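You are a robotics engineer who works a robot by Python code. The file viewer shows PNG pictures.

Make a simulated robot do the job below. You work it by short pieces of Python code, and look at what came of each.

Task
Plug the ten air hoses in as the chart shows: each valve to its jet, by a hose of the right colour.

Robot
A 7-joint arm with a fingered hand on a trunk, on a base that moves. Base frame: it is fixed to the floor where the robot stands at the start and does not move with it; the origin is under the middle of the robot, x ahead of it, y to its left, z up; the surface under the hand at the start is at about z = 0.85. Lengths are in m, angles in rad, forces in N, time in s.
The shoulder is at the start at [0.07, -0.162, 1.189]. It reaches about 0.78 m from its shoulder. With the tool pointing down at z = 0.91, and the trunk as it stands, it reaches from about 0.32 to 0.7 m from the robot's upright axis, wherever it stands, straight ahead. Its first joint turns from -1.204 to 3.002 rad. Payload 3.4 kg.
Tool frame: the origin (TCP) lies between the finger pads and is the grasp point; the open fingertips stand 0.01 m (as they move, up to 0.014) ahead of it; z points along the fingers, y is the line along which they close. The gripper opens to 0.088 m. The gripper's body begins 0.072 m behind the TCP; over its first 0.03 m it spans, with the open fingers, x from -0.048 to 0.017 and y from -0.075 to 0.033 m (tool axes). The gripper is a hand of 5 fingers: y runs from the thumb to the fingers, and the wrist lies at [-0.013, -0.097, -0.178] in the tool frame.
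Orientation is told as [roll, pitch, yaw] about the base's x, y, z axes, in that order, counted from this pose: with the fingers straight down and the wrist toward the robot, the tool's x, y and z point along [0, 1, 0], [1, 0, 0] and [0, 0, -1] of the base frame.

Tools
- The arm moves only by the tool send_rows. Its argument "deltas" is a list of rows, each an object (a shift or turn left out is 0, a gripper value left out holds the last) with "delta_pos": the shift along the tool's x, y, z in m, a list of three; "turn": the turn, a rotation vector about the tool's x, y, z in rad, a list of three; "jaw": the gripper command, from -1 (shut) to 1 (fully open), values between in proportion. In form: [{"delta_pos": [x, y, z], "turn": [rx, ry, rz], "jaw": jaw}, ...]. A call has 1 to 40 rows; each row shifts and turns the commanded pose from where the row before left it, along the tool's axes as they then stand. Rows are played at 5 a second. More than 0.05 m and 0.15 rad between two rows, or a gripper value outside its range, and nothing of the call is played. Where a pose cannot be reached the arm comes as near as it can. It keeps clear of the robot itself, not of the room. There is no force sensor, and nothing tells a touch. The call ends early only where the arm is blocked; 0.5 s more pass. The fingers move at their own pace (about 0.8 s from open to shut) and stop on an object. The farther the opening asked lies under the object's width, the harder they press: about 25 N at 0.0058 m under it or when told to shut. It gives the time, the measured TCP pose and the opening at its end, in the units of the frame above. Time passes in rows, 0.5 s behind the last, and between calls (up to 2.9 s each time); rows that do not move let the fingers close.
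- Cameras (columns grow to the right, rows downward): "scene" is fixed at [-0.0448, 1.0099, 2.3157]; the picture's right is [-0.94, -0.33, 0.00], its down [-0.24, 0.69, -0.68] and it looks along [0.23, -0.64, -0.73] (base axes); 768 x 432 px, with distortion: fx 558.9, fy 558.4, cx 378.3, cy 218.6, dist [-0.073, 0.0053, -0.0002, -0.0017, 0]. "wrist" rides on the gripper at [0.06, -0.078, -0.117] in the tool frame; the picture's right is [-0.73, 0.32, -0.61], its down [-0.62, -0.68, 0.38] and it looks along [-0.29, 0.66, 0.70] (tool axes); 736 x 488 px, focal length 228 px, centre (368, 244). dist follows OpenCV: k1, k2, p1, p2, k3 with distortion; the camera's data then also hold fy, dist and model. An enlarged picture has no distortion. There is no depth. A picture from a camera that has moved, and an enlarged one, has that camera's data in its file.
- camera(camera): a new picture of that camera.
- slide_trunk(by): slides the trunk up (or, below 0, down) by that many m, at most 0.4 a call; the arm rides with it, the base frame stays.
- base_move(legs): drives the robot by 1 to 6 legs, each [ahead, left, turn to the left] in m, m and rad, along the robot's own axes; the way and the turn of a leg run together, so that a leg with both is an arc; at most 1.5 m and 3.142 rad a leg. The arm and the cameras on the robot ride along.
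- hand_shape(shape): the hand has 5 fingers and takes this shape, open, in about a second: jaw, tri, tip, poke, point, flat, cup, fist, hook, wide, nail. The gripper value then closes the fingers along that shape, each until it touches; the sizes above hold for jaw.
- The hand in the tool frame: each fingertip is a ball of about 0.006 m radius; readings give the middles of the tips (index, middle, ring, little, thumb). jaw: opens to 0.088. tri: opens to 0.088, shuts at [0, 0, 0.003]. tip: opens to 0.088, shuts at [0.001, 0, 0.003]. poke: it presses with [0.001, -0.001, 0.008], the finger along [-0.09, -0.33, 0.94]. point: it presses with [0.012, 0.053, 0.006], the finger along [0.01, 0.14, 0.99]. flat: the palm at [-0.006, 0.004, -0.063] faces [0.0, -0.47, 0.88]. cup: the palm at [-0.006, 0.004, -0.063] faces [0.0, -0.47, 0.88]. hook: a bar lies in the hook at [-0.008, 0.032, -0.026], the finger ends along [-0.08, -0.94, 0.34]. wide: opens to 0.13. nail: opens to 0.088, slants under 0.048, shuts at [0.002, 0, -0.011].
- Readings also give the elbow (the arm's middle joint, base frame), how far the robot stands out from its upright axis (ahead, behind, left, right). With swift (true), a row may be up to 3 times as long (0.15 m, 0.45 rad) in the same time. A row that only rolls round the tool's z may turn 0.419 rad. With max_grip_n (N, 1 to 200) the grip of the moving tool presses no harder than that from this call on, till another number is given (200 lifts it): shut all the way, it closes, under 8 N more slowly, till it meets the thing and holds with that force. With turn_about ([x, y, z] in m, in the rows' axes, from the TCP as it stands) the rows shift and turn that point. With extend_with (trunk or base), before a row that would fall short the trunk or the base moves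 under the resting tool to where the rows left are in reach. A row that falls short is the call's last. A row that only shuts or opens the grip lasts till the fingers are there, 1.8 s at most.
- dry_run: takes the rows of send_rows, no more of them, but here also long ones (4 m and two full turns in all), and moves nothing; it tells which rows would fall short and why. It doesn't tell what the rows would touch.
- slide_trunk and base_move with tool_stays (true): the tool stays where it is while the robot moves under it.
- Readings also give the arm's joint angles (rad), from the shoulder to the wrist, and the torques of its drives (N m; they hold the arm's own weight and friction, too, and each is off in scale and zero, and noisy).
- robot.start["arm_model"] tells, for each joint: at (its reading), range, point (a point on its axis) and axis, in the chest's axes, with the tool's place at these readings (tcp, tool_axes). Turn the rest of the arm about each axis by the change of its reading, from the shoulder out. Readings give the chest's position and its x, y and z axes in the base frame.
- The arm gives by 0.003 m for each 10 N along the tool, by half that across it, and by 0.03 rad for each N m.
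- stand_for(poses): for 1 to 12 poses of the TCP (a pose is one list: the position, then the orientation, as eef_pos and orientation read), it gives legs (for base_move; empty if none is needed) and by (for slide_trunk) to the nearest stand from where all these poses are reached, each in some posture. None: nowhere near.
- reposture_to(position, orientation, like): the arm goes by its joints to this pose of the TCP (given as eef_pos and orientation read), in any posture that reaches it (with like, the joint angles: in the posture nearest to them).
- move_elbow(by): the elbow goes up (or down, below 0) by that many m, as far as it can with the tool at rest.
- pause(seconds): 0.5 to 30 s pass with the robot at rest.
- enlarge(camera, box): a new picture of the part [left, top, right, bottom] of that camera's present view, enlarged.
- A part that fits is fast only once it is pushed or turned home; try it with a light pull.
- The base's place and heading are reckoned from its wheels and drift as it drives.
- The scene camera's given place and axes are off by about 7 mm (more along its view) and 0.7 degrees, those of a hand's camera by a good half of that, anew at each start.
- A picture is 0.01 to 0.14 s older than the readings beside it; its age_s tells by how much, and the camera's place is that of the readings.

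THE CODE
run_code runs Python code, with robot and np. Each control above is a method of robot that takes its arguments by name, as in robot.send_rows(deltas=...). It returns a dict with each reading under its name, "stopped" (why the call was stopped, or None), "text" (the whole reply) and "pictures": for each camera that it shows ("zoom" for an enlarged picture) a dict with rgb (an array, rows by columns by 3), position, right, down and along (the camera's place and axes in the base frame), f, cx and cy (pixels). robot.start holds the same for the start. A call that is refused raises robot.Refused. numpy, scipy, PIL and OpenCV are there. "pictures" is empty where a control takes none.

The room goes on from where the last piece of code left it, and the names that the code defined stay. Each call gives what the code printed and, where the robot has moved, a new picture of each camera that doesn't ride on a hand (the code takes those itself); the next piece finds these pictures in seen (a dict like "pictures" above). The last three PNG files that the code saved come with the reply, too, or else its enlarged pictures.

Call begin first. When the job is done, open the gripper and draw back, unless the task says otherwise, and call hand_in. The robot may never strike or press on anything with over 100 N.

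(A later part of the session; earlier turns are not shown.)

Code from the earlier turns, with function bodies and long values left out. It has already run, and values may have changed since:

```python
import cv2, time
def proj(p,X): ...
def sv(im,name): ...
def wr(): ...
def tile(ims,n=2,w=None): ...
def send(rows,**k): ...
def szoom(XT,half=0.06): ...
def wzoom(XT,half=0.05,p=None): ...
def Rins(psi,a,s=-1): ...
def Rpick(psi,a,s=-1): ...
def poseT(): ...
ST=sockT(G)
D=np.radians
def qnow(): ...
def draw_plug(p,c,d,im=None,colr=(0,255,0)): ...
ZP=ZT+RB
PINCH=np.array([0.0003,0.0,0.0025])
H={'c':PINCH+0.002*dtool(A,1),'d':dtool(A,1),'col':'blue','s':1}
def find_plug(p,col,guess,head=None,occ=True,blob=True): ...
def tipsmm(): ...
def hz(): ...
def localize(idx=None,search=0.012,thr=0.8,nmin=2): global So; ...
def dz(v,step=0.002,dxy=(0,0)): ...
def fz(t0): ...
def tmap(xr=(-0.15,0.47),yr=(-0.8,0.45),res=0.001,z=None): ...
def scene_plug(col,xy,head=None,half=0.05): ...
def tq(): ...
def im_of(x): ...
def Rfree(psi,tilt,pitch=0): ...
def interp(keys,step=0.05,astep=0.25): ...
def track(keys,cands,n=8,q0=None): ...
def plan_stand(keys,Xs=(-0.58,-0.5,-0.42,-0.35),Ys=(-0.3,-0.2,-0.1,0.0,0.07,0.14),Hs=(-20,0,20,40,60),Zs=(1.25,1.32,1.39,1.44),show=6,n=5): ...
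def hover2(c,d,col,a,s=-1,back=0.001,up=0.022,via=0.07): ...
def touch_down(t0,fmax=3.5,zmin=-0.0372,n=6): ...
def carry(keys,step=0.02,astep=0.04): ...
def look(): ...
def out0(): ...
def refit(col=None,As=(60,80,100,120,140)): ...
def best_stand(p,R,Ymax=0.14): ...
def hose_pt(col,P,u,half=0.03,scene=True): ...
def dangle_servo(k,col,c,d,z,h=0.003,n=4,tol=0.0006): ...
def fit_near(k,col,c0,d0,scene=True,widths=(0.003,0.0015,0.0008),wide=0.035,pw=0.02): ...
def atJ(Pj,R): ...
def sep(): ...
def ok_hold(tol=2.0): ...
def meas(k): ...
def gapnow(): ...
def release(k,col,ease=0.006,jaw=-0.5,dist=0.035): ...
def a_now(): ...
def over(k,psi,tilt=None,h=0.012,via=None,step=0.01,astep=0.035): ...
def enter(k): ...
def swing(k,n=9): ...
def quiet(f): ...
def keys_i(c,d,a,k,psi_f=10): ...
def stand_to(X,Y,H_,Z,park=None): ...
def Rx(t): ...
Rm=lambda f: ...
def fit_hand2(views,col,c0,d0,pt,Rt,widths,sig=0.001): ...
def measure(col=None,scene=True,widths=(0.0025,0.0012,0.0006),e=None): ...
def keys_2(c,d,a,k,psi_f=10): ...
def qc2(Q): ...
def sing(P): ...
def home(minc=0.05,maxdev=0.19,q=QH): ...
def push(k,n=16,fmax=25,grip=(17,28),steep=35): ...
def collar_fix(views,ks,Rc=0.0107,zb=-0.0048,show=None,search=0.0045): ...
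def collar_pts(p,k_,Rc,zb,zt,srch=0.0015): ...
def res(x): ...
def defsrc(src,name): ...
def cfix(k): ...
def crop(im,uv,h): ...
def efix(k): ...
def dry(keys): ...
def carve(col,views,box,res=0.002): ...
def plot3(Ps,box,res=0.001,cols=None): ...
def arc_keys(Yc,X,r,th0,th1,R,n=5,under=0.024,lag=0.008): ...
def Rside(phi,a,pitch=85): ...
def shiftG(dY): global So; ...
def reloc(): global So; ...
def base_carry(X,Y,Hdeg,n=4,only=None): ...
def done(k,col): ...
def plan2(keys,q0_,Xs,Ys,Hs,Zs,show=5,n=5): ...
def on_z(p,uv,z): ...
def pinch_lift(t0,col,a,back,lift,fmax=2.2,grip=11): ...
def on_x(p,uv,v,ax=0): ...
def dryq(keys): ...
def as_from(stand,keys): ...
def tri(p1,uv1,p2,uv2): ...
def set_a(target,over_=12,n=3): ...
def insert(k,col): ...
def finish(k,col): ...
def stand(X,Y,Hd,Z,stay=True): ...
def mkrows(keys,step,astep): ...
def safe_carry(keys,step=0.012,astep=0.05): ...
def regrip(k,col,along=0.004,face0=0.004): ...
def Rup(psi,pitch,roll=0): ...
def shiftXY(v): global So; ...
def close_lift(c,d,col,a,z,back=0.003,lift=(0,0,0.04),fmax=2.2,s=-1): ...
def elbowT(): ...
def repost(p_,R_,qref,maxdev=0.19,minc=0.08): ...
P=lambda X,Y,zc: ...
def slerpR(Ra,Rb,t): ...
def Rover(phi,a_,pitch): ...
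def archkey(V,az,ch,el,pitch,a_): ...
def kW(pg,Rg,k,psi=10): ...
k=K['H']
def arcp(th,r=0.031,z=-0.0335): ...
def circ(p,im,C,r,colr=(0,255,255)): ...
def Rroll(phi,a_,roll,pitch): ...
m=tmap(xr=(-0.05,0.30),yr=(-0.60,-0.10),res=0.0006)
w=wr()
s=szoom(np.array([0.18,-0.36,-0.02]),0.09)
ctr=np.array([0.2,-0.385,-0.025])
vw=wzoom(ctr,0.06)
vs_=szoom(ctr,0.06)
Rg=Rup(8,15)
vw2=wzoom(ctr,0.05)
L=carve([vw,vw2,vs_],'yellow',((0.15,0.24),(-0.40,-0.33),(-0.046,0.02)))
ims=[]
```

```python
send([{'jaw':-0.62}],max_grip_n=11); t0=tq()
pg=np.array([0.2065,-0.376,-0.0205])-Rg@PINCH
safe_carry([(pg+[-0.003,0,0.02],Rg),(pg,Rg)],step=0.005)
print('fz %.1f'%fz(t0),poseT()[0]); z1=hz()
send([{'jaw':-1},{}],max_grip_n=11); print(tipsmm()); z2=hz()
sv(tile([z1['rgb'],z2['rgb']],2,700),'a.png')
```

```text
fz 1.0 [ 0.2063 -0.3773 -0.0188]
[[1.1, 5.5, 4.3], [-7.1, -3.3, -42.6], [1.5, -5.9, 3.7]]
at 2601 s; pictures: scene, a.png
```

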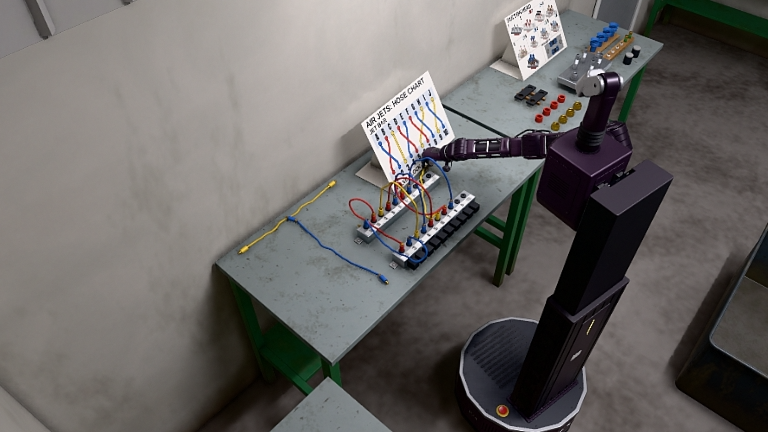

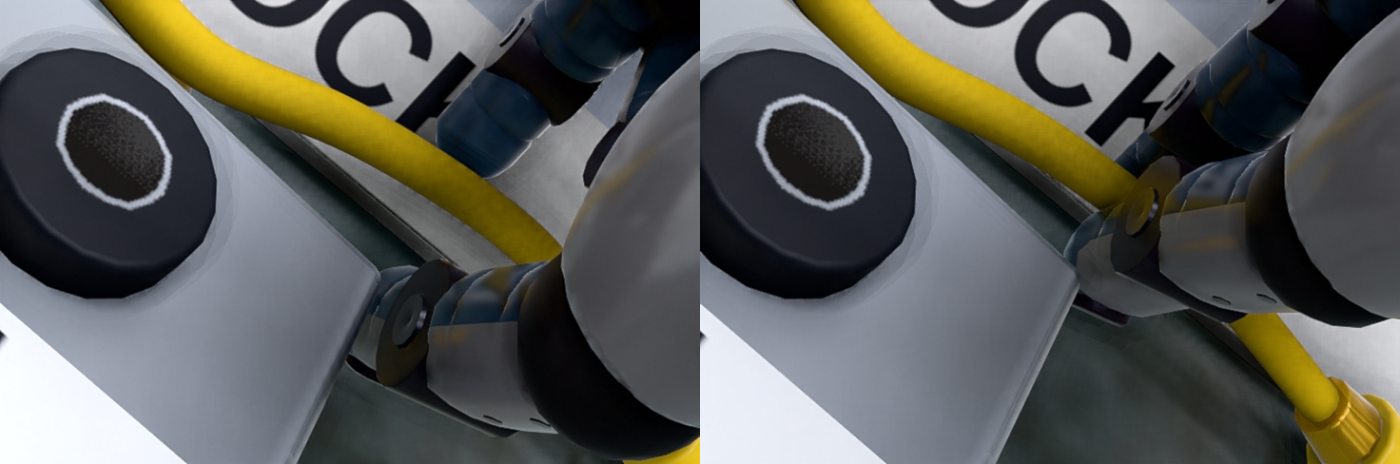

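```python
safe_carry([(pg+[-0.004,-0.002,0.025],Rg),([0.185,-0.39,0.04],Rg),([0.13,-0.425,0.04],Rup(0,5)),([0.10,-0.44,0.0],Rup(0,5)),([0.10,-0.445,-0.028],Rup(0,5))],step=0.007)
print(tipsmm()); a1=wr()['rgb']
send([{'jaw':-0.5},{}],max_grip_n=11); dz(0.06,step=0.01)
m=tmap(xr=(-0.05,0.30),yr=(-0.60,-0.10),res=0.0006)
sv(m,'m.png'); sv(tile([a1,wr()['rgb']],2,800),'a.png')
```

```text
[[1.1, 5.5, 4.3], [-7.2, -1.7, -48.7], [1.5, -5.9, 3.7]]
at 2611 s; pictures: scene, m.png, a.png
```

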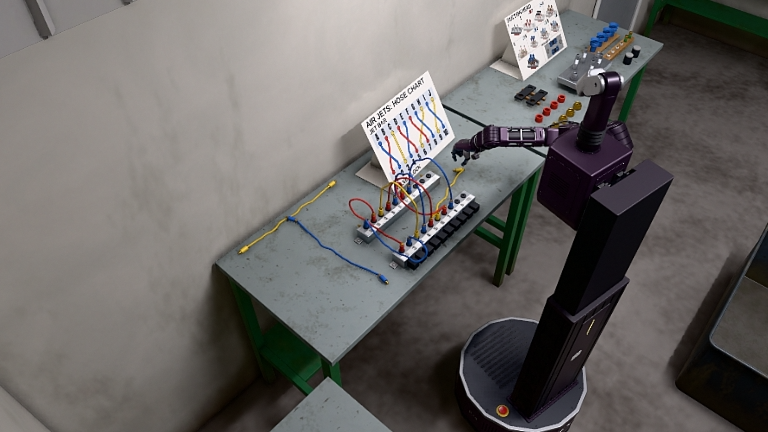

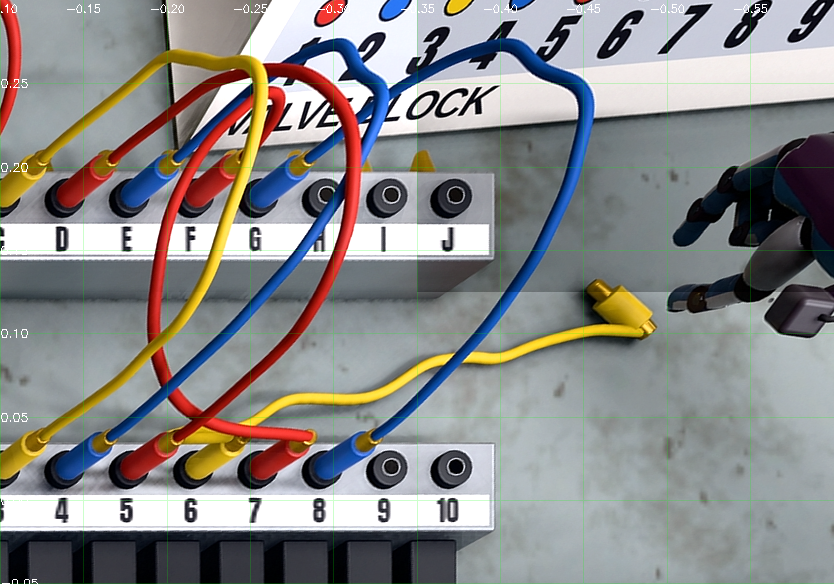

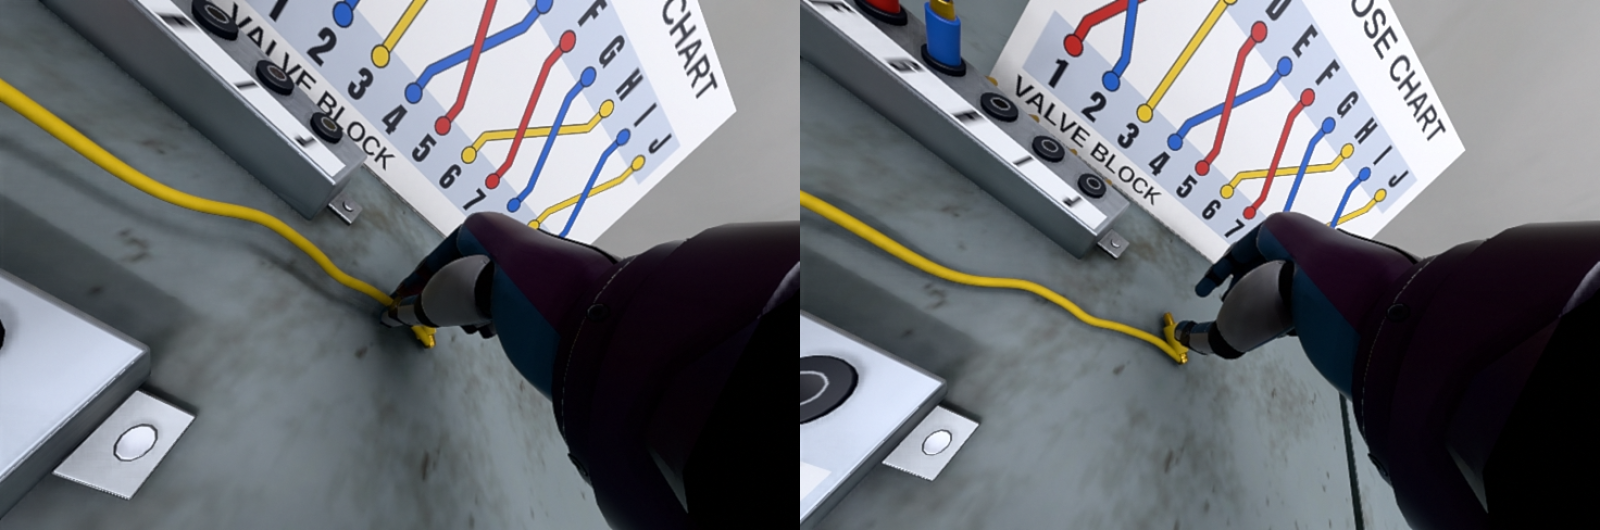

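```python
Rg=Rup(5,0)
safe_carry([([0.098,-0.452,0.0],Rg)],step=0.012,astep=0.05)
ctr=np.array([0.1,-0.455,-0.04]); vw2=wzoom(ctr,0.04); vs_=szoom(ctr,0.05)
c,d,e=find_plug(vw2,'yellow',np.array([0.116,-0.473,ZP]),D(45),blob=False); print(c,d,e)
L=carve([vw2,vs_],'yellow',((0.08,0.108),(-0.48,-0.40),(-0.0435,-0.03))); print(L.round(4))
ims=[]
for v in (vw2,vs_):
    im=v['rgb'].copy()
    for x in L: cv2.circle(im,tuple(np.ravel(proj(v,x[:3])).round().astype(int)),2,(255,0,255),-1)
    ims.append(im)
sv(tile(ims,2,800),'a.png')
for hh in (-165,-150):
    Rp=Rpick(D(hh+90),D(55)); print(hh,dryq([([0.1,-0.48,0.03],Rp),([0.1,-0.48,-0.035],Rp),([0.11,-0.49,0.0],Rins(D(-70),D(52)))]))
```

```text
[ 0.1138 -0.4732 -0.0381] [0.6668 0.7452 0.    ] 0.13428534793967326
[[ 0.1047 -0.47   -0.0435  0.0012]
 [ 0.1052 -0.465  -0.0326  0.0024]
 [ 0.104  -0.46   -0.0435  0.0012]
 [ 0.1027 -0.455  -0.0401  0.0032]
 [ 0.1005 -0.45   -0.0374  0.0032]
 [ 0.0995 -0.445  -0.0377  0.0032]
 [ 0.0985 -0.44   -0.038   0.0032]
 [ 0.0973 -0.435  -0.0385  0.003 ]
 [ 0.0959 -0.43   -0.0386  0.0031]
 [ 0.0945 -0.425  -0.0389  0.003 ]
 [ 0.0929 -0.42   -0.0393  0.0031]
 [ 0.0911 -0.415  -0.0397  0.003 ]
 [ 0.0892 -0.41   -0.0405  0.0032]
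 [ 0.0873 -0.405  -0.0401  0.0032]]
-165 (False, 'would fall short: row 5, 6, 7, 8 (row 5: joint 6 at its end (1 is at the shoulder); short by 0.002 m and 0.07 rad; another posture of the arm reaches ')
-150 (False, 'would fall short: row 5, 6, 7 (row 5: joint 6 at its end (1 is at the shoulder); short by 0.005 m and 0.122 rad; another posture of the arm reaches th')
at 2612 s; pictures: scene, a.png
```

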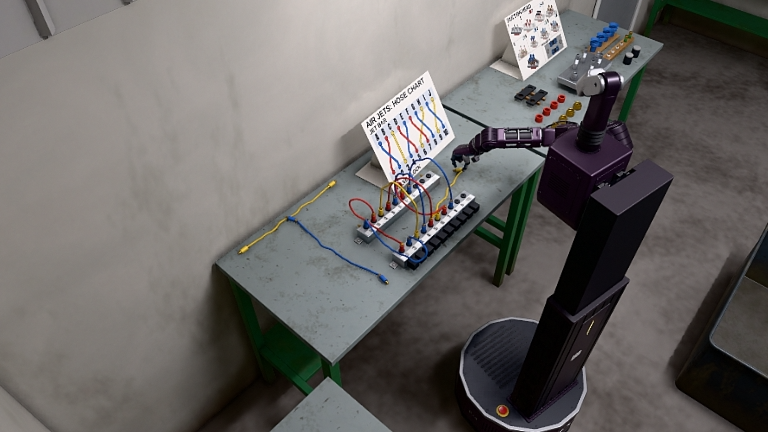

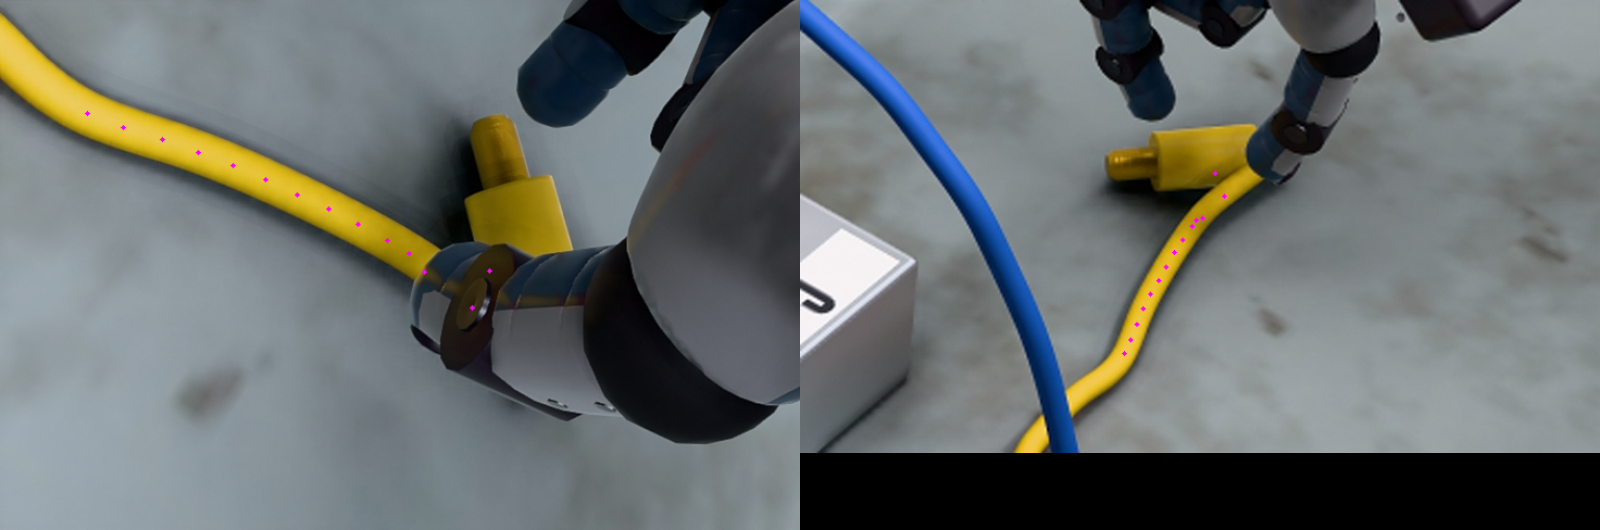

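```python
Rp=Rpick(D(-65),D(58))
keys=[([0.1,-0.48,0.03],Rp),([0.1,-0.48,-0.035],Rp),([0.11,-0.49,0.0],Rins(D(-70),D(52))),([0.13,-0.40,0.04],Rins(D(-55),D(52))),(ST[k]+[0,0,0.035],Rins(D(-35),D(52))),(ST[k]+[0,0,0.01],Rins(D(-35),D(33)))]
c_,Q_=plan2(keys,qnow(),(-0.5,-0.44,-0.39,-0.34),(-0.42,-0.34,-0.26,-0.18,-0.1),(-30,-12,5,20),(1.3,1.38,1.44),show=8)
send([{'jaw':-0.62}],max_grip_n=11)
safe_carry([([0.0985,-0.445,-0.02],Rup(10,0)),([0.0985,-0.445,-0.031],Rup(10,0))],step=0.006); t0=tq()
touch_down(t0,fmax=2.0,zmin=-0.036)
send([{'jaw':-1},{}],max_grip_n=11); print(tipsmm())
dz(0.06,step=0.006); print(tipsmm())
pt,Rt=poseT()
sv(tile([wr()['rgb'],szoom(pt,0.08)['rgb']],2,800),'a.png')
```

```text
[-0.34 -0.1 ] -12 1.3 score 23.82 worst 20.00 [ 1.47  0.44 -2.26  1.24  1.16 -1.41  1.75] [ 0.57  0.62 -1.08  1.75  0.12 -0.94  1.79]
[-0.34 -0.18] -30 1.3 score 24.17 worst 20.00 [ 1.37 -0.14 -2.18  0.9   1.19 -1.41  1.64] [ 0.74  0.12 -1.39  1.5   0.08 -0.99  1.81]
[-0.39 -0.1 ] -12 1.3 score 24.53 worst 20.00 [ 1.26  0.35 -1.83  0.87  0.88 -1.41  1.45] [ 0.7   0.53 -1.14  1.53  0.21 -0.85  1.76]
[-0.39 -0.1 ] 20 1.38 score 24.63 worst 20.00 [ 0.7   1.01 -1.31  1.08  0.74 -1.41  1.6 ] [-0.1   0.74 -0.3   1.56 -0.02 -0.65  1.82]
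[-0.34 -0.1 ] 5 1.38 score 24.70 worst 20.00 [ 0.98  0.83 -1.7   1.21  0.78 -1.41  1.72] [ 0.1   0.67 -0.62  1.63 -0.08 -0.72  1.81]
[-0.44 -0.18] 5 1.38 score 24.87 worst 20.00 [ 0.98  0.2  -1.11  0.2   0.32 -1.39  1.29] [ 0.46  0.4  -0.77  1.21 -0.05 -0.71  1.76]
[-0.39 -0.18] -12 1.38 score 24.87 worst 20.00 [ 0.98 -0.09 -1.15  0.19  0.2  -1.41  1.3 ] [ 0.53  0.21 -1.03  1.21 -0.08 -0.74  1.76]
[-0.5 -0.1] 20 1.3 score 24.91 worst 20.00 [ 1.06  0.63 -1.11  0.2   0.5  -1.35  1.07] [ 0.38  0.89 -0.6   1.38  0.34 -0.7   1.71]
 z -0.0318 fz -0.1
 z -0.0337 fz 1.2
 z -0.0355 fz 1.3
 z -0.0352 fz 3.4
[[1.5, 4.0, 4.3], [-7.1, -3.4, -41.0], [0.4, -7.4, 2.5]]
[[2.1, -1.4, 1.7], [-6.5, -1.9, -49.3], [-4.8, -0.2, 0.7]]
at 2622 s; pictures: scene, a.png
```

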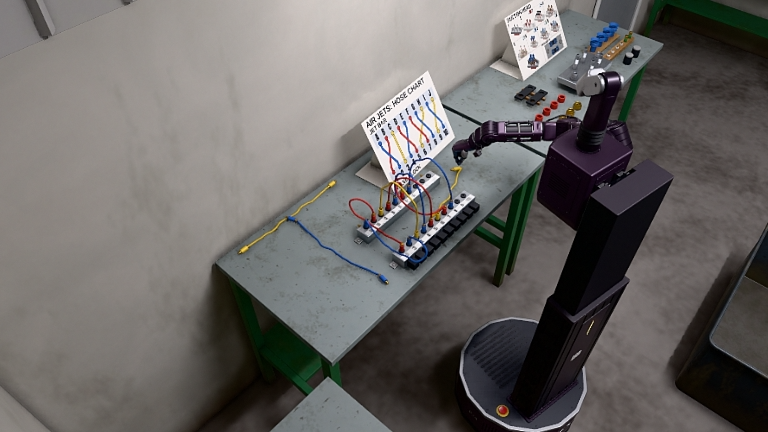

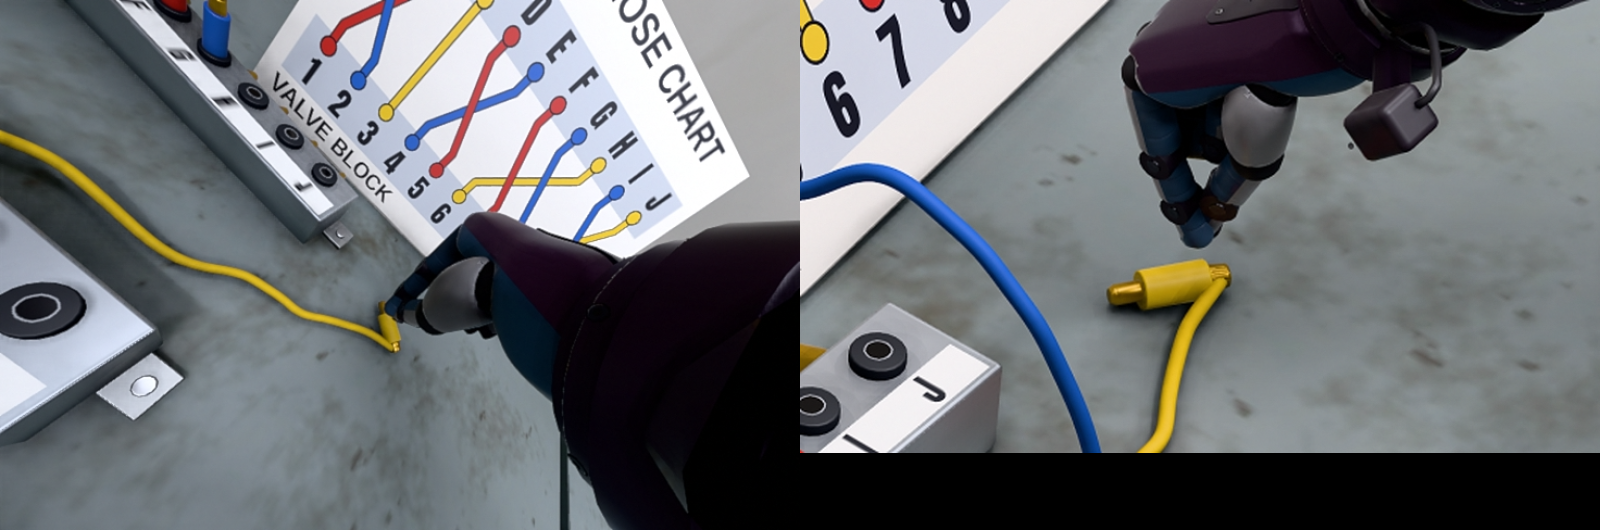

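```python
send([{'jaw':-0.5}]); send([{'jaw':-1},{}],max_grip_n=8); print(tipsmm())
c,d,hs=scene_plug('yellow',(0.113,-0.474),D(42))
col0=c-0.022*d; h0=np.degrees(np.arctan2(d[1],d[0])); print(col0,h0)
Rg=Rup(0,0)
def arcp(h,r=0.031,z=-0.0335): return np.array([col0[0]+r*np.cos(D(h)),col0[1]+r*np.sin(D(h)),z])
hs_=h0+30
keys=[(arcp(hs_,0.036,0.0),Rg),(arcp(hs_,0.036,-0.025),Rg)]
safe_carry(keys,step=0.008)
z1=wzoom(c,0.04); s1=szoom(c,0.05)
sv(tile([z1['rgb'],s1['rgb']],2,700),'a.png')
```

```text
[[2.8, 1.8, 3.5], [-7.5, -2.6, -43.8], [-1.0, -5.4, 2.0]]
scene plug [ 0.1239 -0.4725 -0.0381] [0.556 0.831 0.   ] 0.14
[ 0.1117 -0.4908 -0.0381] 56.189305678220414
at 2626 s; pictures: scene, a.png
```

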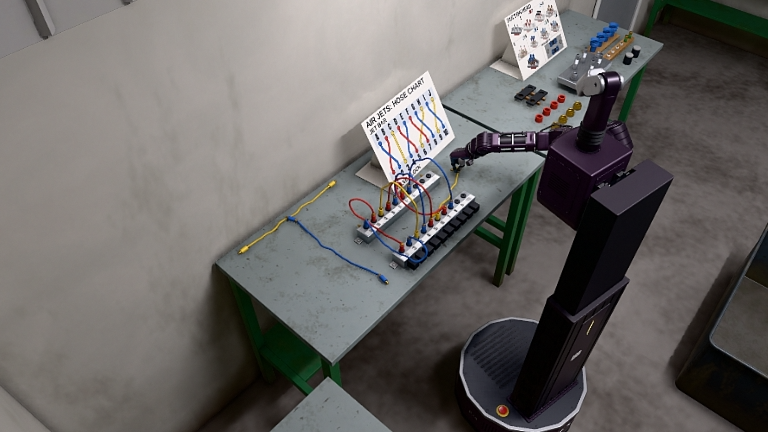

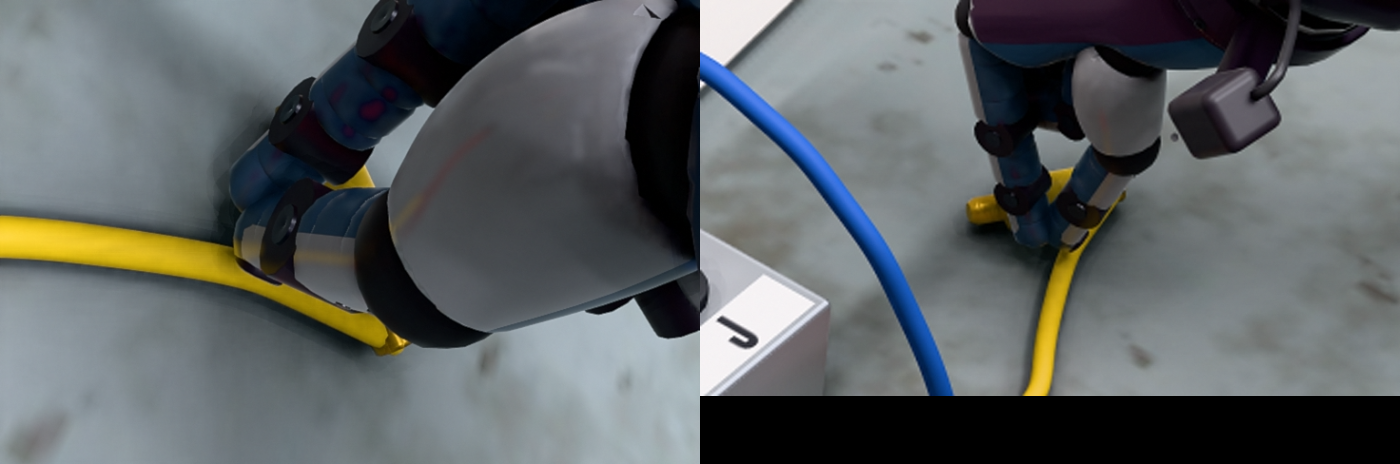

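```python
keys=[(arcp(hs_-4,0.035),Rg)]+[(arcp(h,0.032),Rg) for h in np.arange(hs_-15,-50,-12)]
safe_carry(keys,step=0.005)
dz(0.05,step=0.01)
s1=szoom(col0,0.06)
sv(tile([wr()['rgb'],s1['rgb']],2,700),'a.png')
```

```text
at 2633 s; pictures: scene, a.png
```

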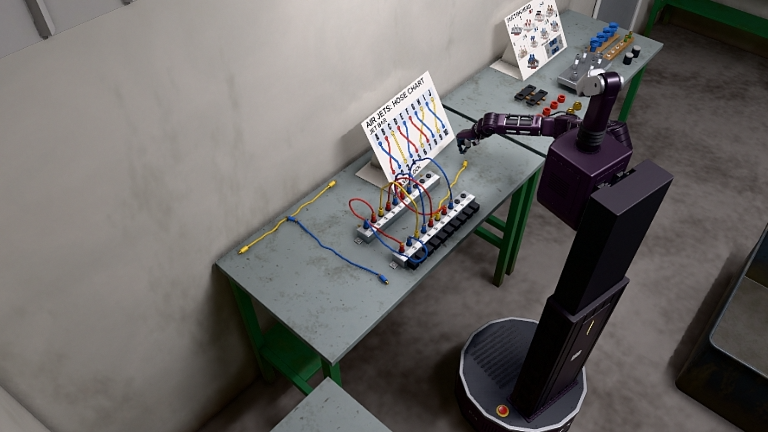

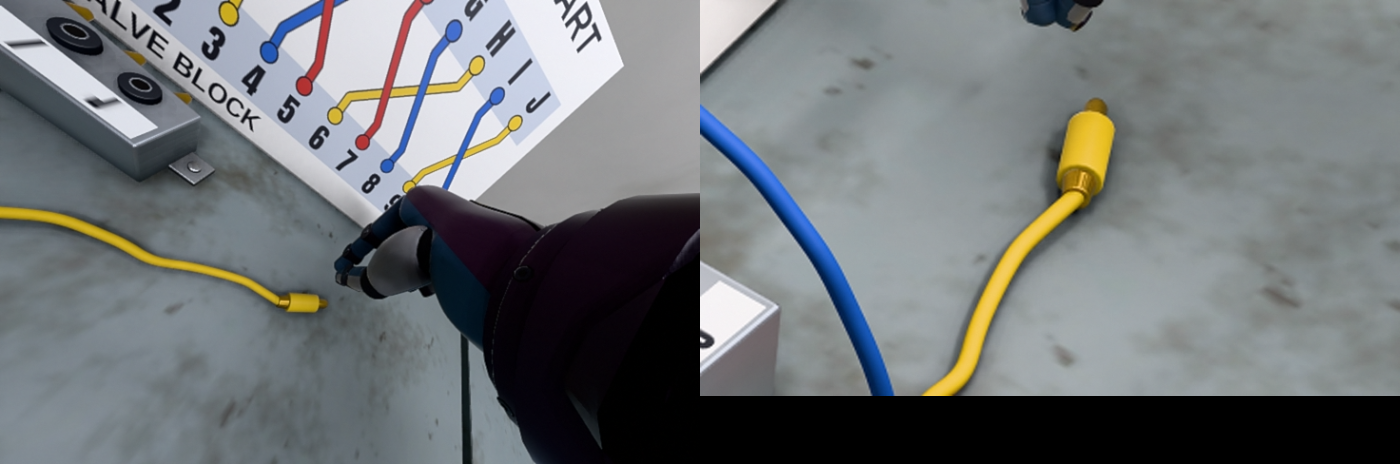

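```python
send([{'jaw':-0.4}],max_grip_n=11)
c,d,hs=scene_plug('yellow',(0.122,-0.513),D(-68))
c,d,z=hover2(c,d,'yellow',D(54),back=0.001,via=0.05)
sv(tile([draw_plug(z,c,d),wr()['rgb']],2,700),'a.png')
```

```text
scene plug [ 0.1151 -0.5149 -0.0381] [ 0.467 -0.884  0.   ] 0.18
plug [ 0.1156 -0.5166 -0.0381] [ 0.468 -0.884  0.   ] 0.09 q [ 0.87  0.5  -1.43  1.33  0.1  -0.81  0.47]
at 2638 s; pictures: scene, a.png
```

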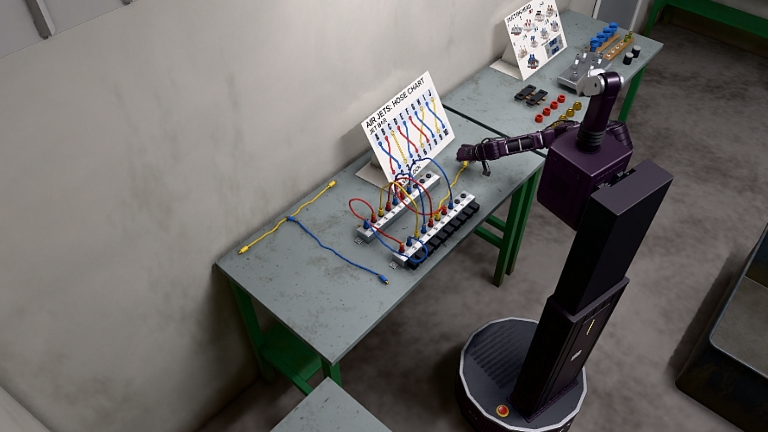

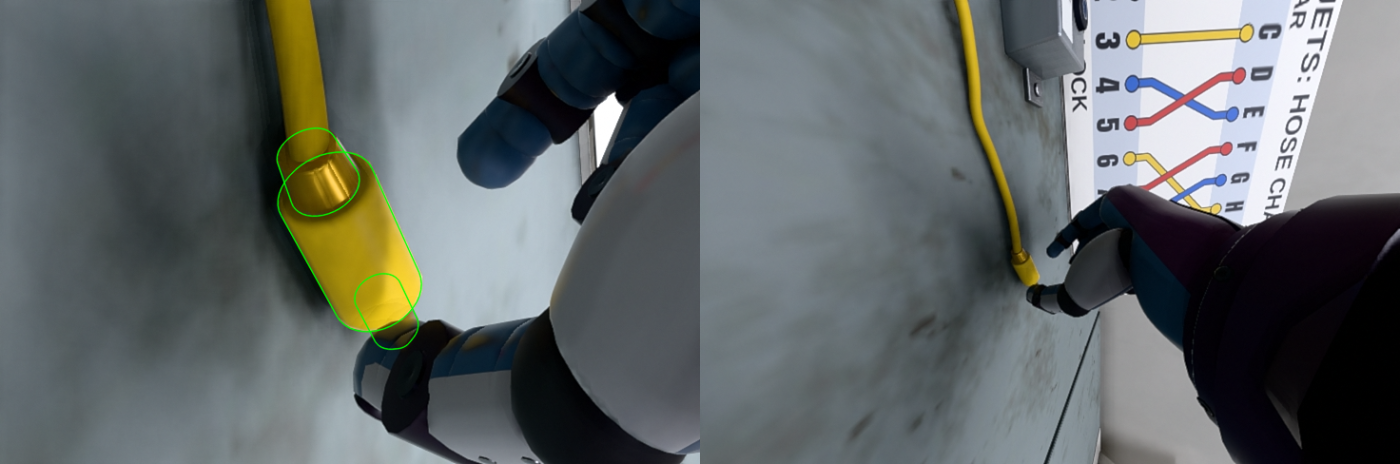

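```python
close_lift(c,d,'yellow',D(54),z,back=0.002,lift=(0,0,0.012))
send([{'jaw':-1}],max_grip_n=15)
keys=[([0.112,-0.508,-0.005],Rins(D(26),D(8))),([0.108,-0.499,0.005],Rins(D(15),D(40)))]
safe_carry(keys,step=0.006,astep=0.04)
look(); print(out0(),a_now(),qnow().round(2))
pt,Rt=poseT()
w=wr(); s=szoom(pt,0.08); s2=szoom(np.array([0.08,-0.35,0.0]),0.2)
sv(tile([w['rgb'],H['ims'][0],s['rgb'],s2['rgb']],2,800),'a.png')
```

```text
z -0.0324 fz -0.6
 z -0.0338 fz -0.7
 z -0.0353 fz 0.4
 z -0.0353 fz 2.9
[[-0.8, 12.8, 3.3], [-6.6, -3.7, -39.7], [-0.3, -10.7, 2.7]]
plug [ 0.1151 -0.5148 -0.0274] [ 0.49 -0.87 -0.01] err 0.12 | tool [-0.8  0.8  3.6] [-0.8   0.03  0.59] a 54 out 0.2 along 1.6 sh [0. 0. 0.] 
(np.float64(-0.4), np.float64(0.5))
plug [ 0.1062 -0.4986  0.0012] [ 0.04 -0.24 -0.97] err 0.10 | tool [-0.6  1.1  2.8] [-0.81 -0.02  0.59] a 54 out -0.3 along 0.9 sh [0. 0. 0.] 
(np.float64(-1.1), np.float64(-0.7)) 53.695468615843325 [ 0.95  0.34 -1.02  0.39  2.08 -1.02 -0.75]
at 2654 s; pictures: scene, a.png
```

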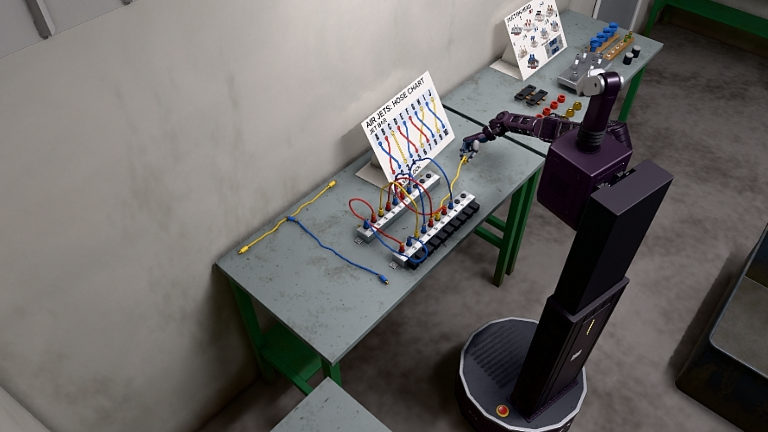

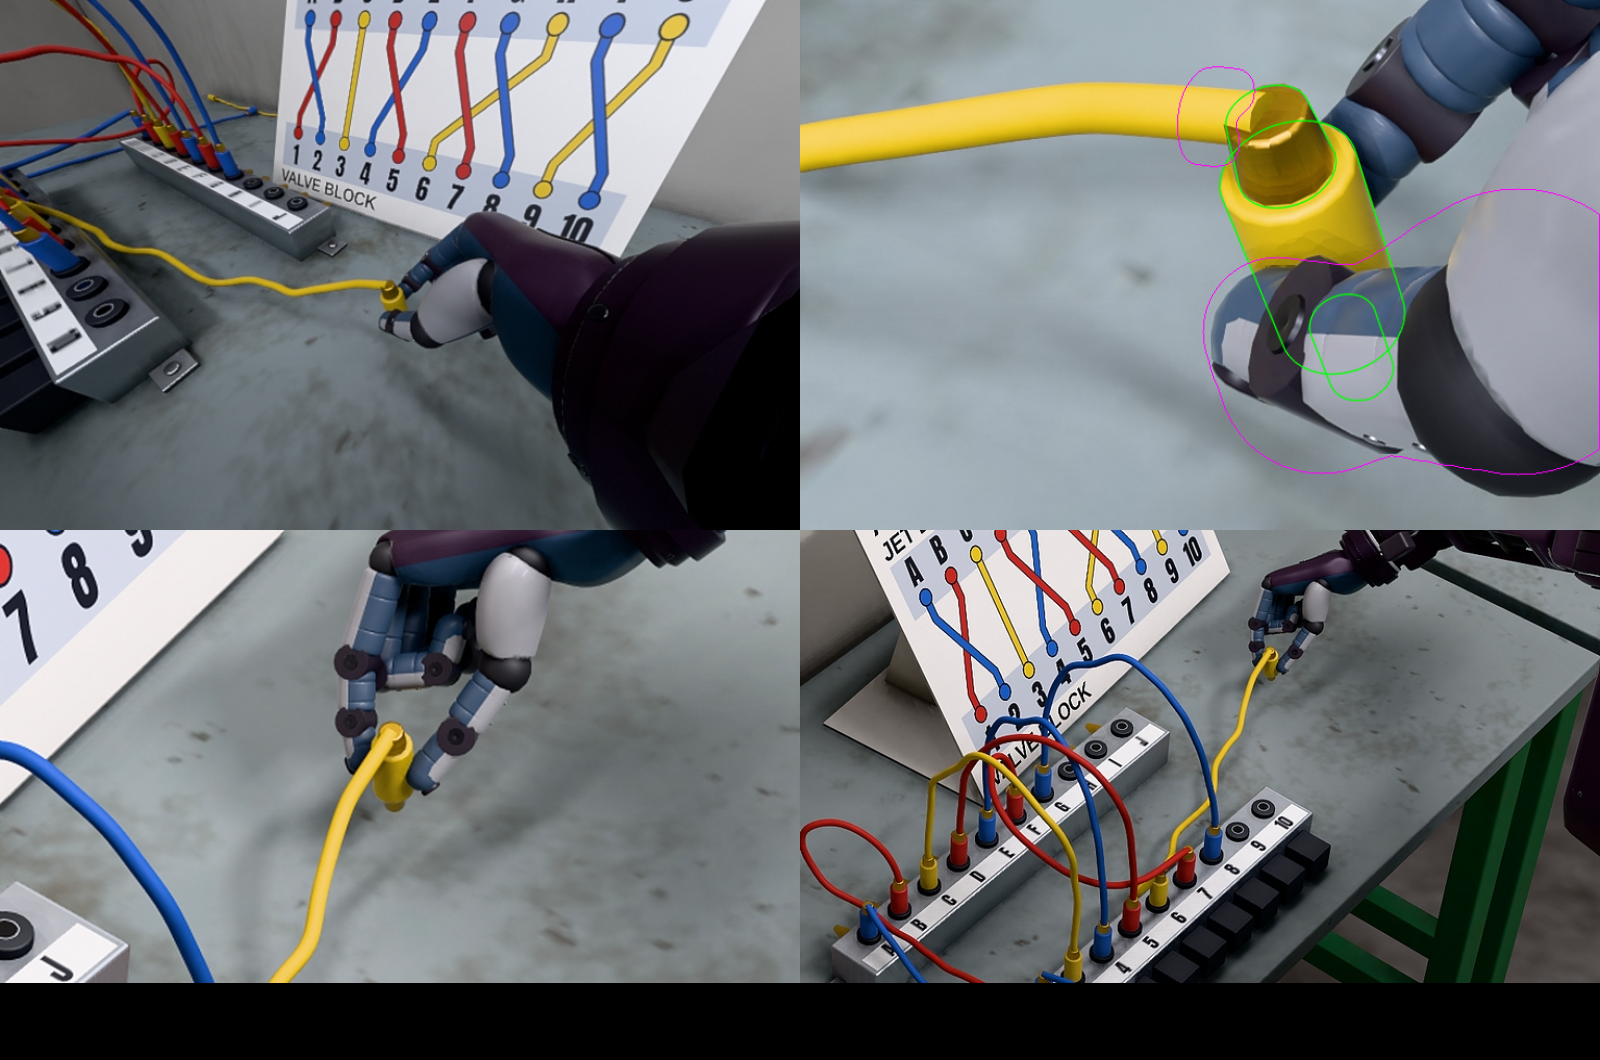

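```python
keys=[([0.108,-0.499,0.005],Rins(D(-30),D(46))),([0.108,-0.497,0.005],Rins(D(-70),D(50)))]
safe_carry(keys,step=0.006,astep=0.05); print(qnow().round(2))
keys=[([0.115,-0.45,0.012],Rins(D(-68),D(50))),([0.115,-0.41,0.025],Rins(D(-62),D(50)))]
safe_carry(keys,step=0.006,astep=0.05)
look(); print(out0(),a_now(),qnow().round(2))
pt,Rt=poseT()
w=wr(); s=szoom(pt,0.08); s2=szoom(np.array([0.08,-0.3,0.0]),0.17)
sv(tile([w['rgb'],H['ims'][0],s['rgb'],s2['rgb']],2,800),'a.png')
```

```text
[ 0.24  0.16 -0.41  1.47 -0.47 -0.82  1.97]
plug [ 0.1169 -0.4091  0.0236] [-0.05 -0.04 -1.  ] err 0.10 | tool [-0.1  0.1  2.3] [-0.8   0.01  0.6 ] a 53 out -0.4 along 0.2 sh [0. 0. 0.] 
(np.float64(-0.5), np.float64(-0.0)) 53.35879192722435 [ 0.3   0.14 -0.61  1.52 -0.46 -0.92  2.  ]
at 2665 s; pictures: scene, a.png
```

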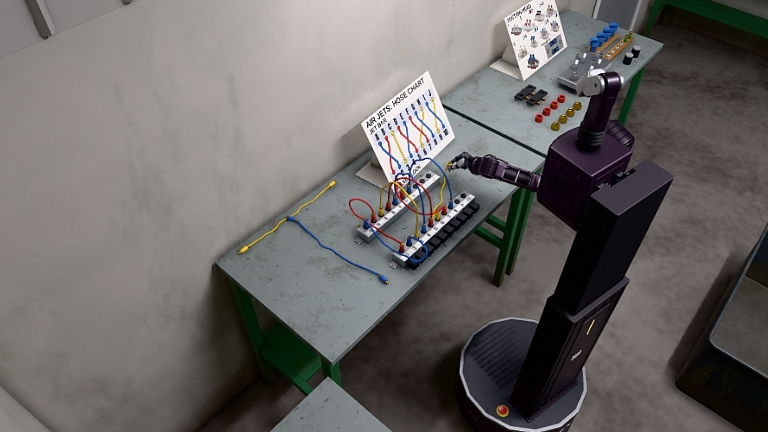

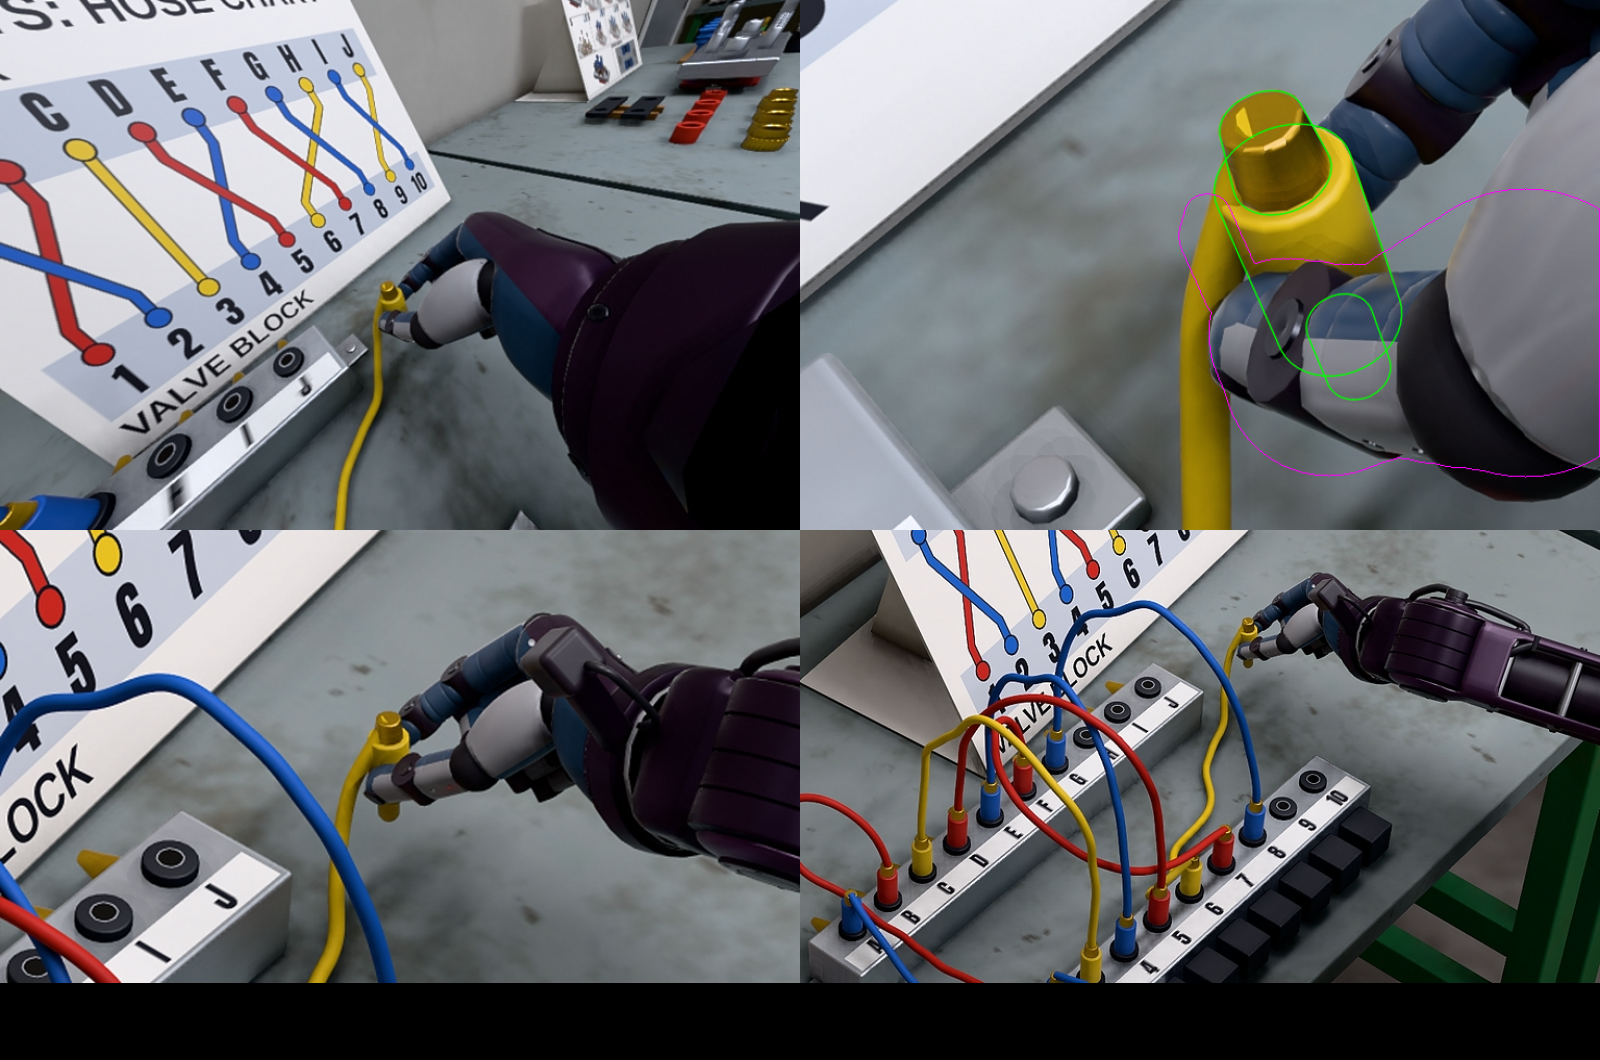

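```python
keys=[([0.125,-0.47,0.015],Rins(D(-62),D(50))),([0.15,-0.487,0.015],Rins(D(-62),D(50))),([0.15,-0.487,0.015],Rins(D(-102),D(52)))]
print(dryq(keys))
safe_carry(keys,step=0.007,astep=0.05); print(qnow().round(2)); a1=hz()['rgb']
keys=[([0.175,-0.46,0.025],Rins(D(-100),D(52))),([0.18,-0.42,0.04],Rins(D(-88),D(52)))]
safe_carry(keys,step=0.006,astep=0.05)
look(); print(out0(),a_now(),qnow().round(2))
pt,Rt=poseT()
w=wr(); s=szoom(pt,0.08); s2=szoom(np.array([0.08,-0.3,0.0]),0.17)
sv(tile([w['rgb'],H['ims'][0],a1,s2['rgb']],2,800),'a.png')
```

```text
(True, 'every row is in reach')
[ 0.56 -0.08 -0.59  0.97 -0.82 -1.27  2.63]
plug [ 0.1797 -0.4202  0.0361] [-0.08 -0.01 -1.  ] err 0.09 | tool [-0.5  0.3  2.8] [-0.83  0.    0.55] a 57 out -0.1 along 0.8 sh [0. 0. 0.] 
(np.float64(-0.4), np.float64(0.4)) 56.51686857258928 [ 0.66 -0.02 -0.91  1.02 -0.57 -1.28  2.62]
at 2676 s; pictures: scene, a.png
```

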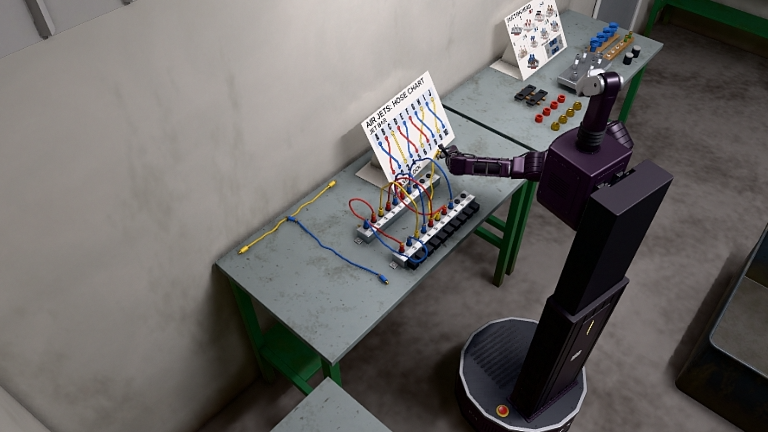

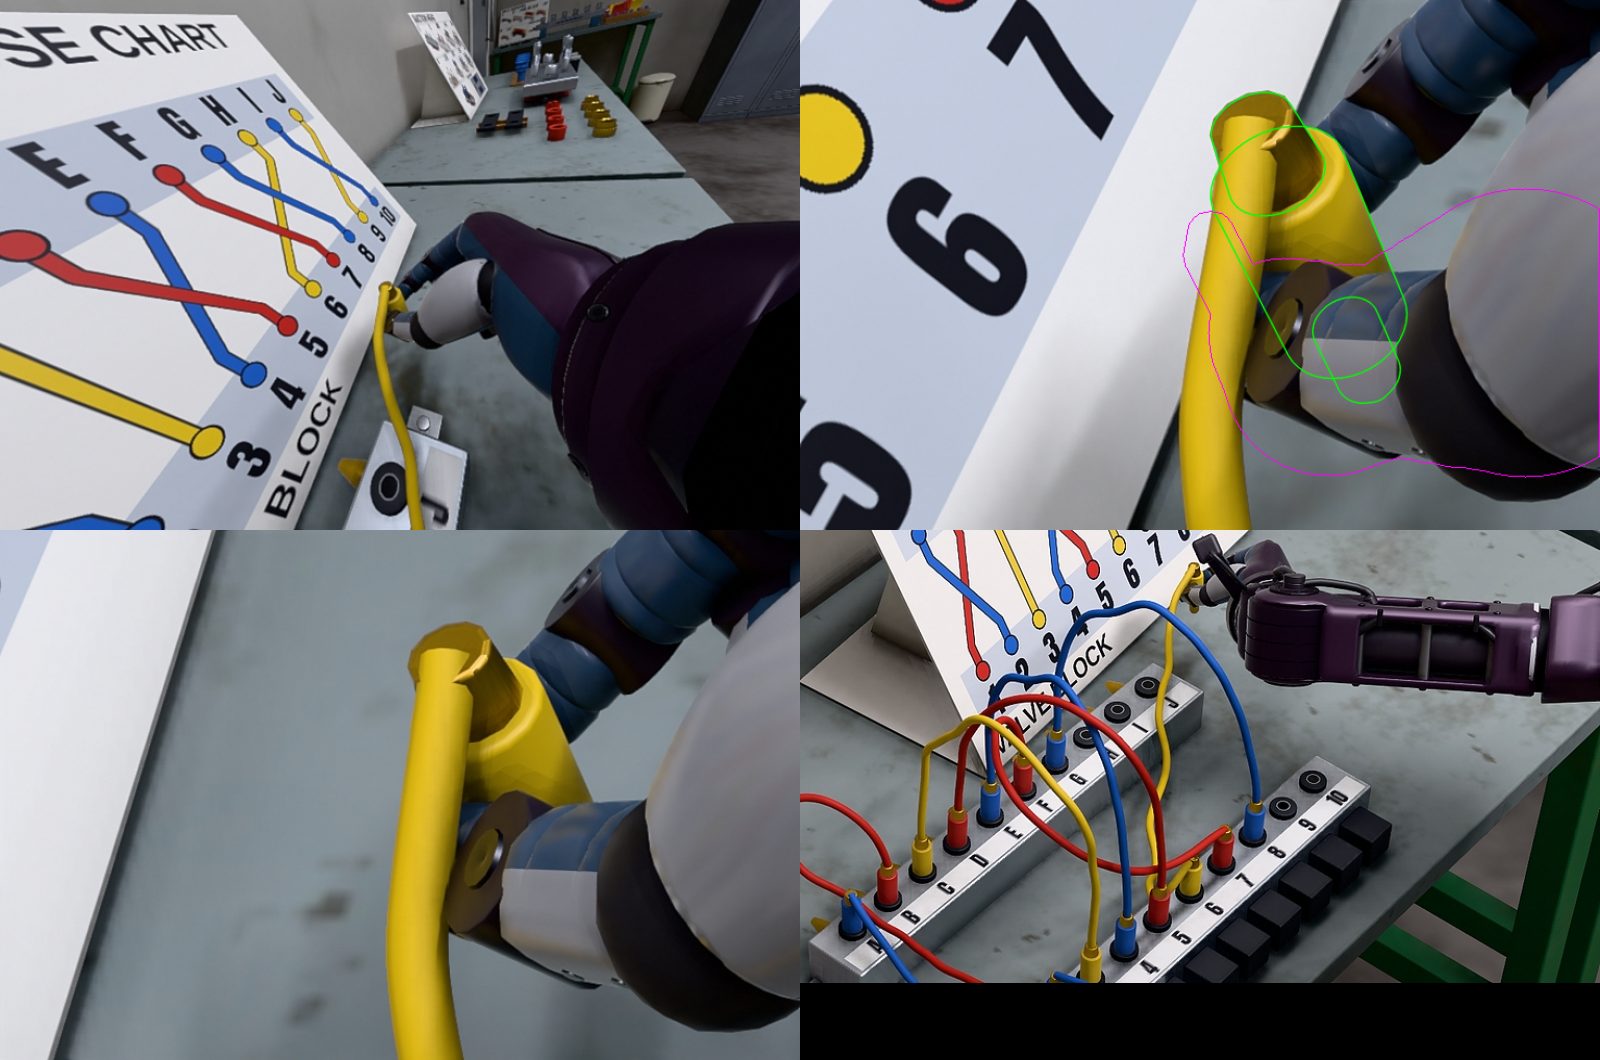

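```python
for R_ in (Rover(-100,72,20),Rover(-95,72,20),Rover(-92,70,25),Rover(-100,65,10)):
    keys=[([0.175,-0.46,0.06],R_)]; ok=dryq(keys); print(ok)
    if ok[0]: break
safe_carry(keys,step=0.006,astep=0.04)
look(); print(out0(),a_now(),qnow().round(2))
pt,Rt=poseT()
w=wr(); s=szoom(pt,0.08); s2=szoom(np.array([0.08,-0.3,0.0]),0.17)
sv(tile([w['rgb'],H['ims'][0],s['rgb'],s2['rgb']],2,800),'a.png')
```

```text
(False, 'would fall short: row 2 (row 2: joint 7 at its end (1 is at the shoulder); short by 0.004 m and 0.035 rad; the last pose is in reach with the trunk mo')
(True, 'every row is in reach')
plug [ 0.1797 -0.4604  0.058 ] [ 0.21 -0.34 -0.91] err 0.10 | tool [-0.8  0.6  3.3] [-0.84 -0.01  0.54] a 58 out 0.1 along 1.4 sh [0. 0. 0.] 
(np.float64(-0.4), np.float64(0.6)) 57.60074537059022 [ 0.62 -0.09 -0.87  0.73 -1.22 -1.23  3.01]
at 2679 s; pictures: scene, a.png
```

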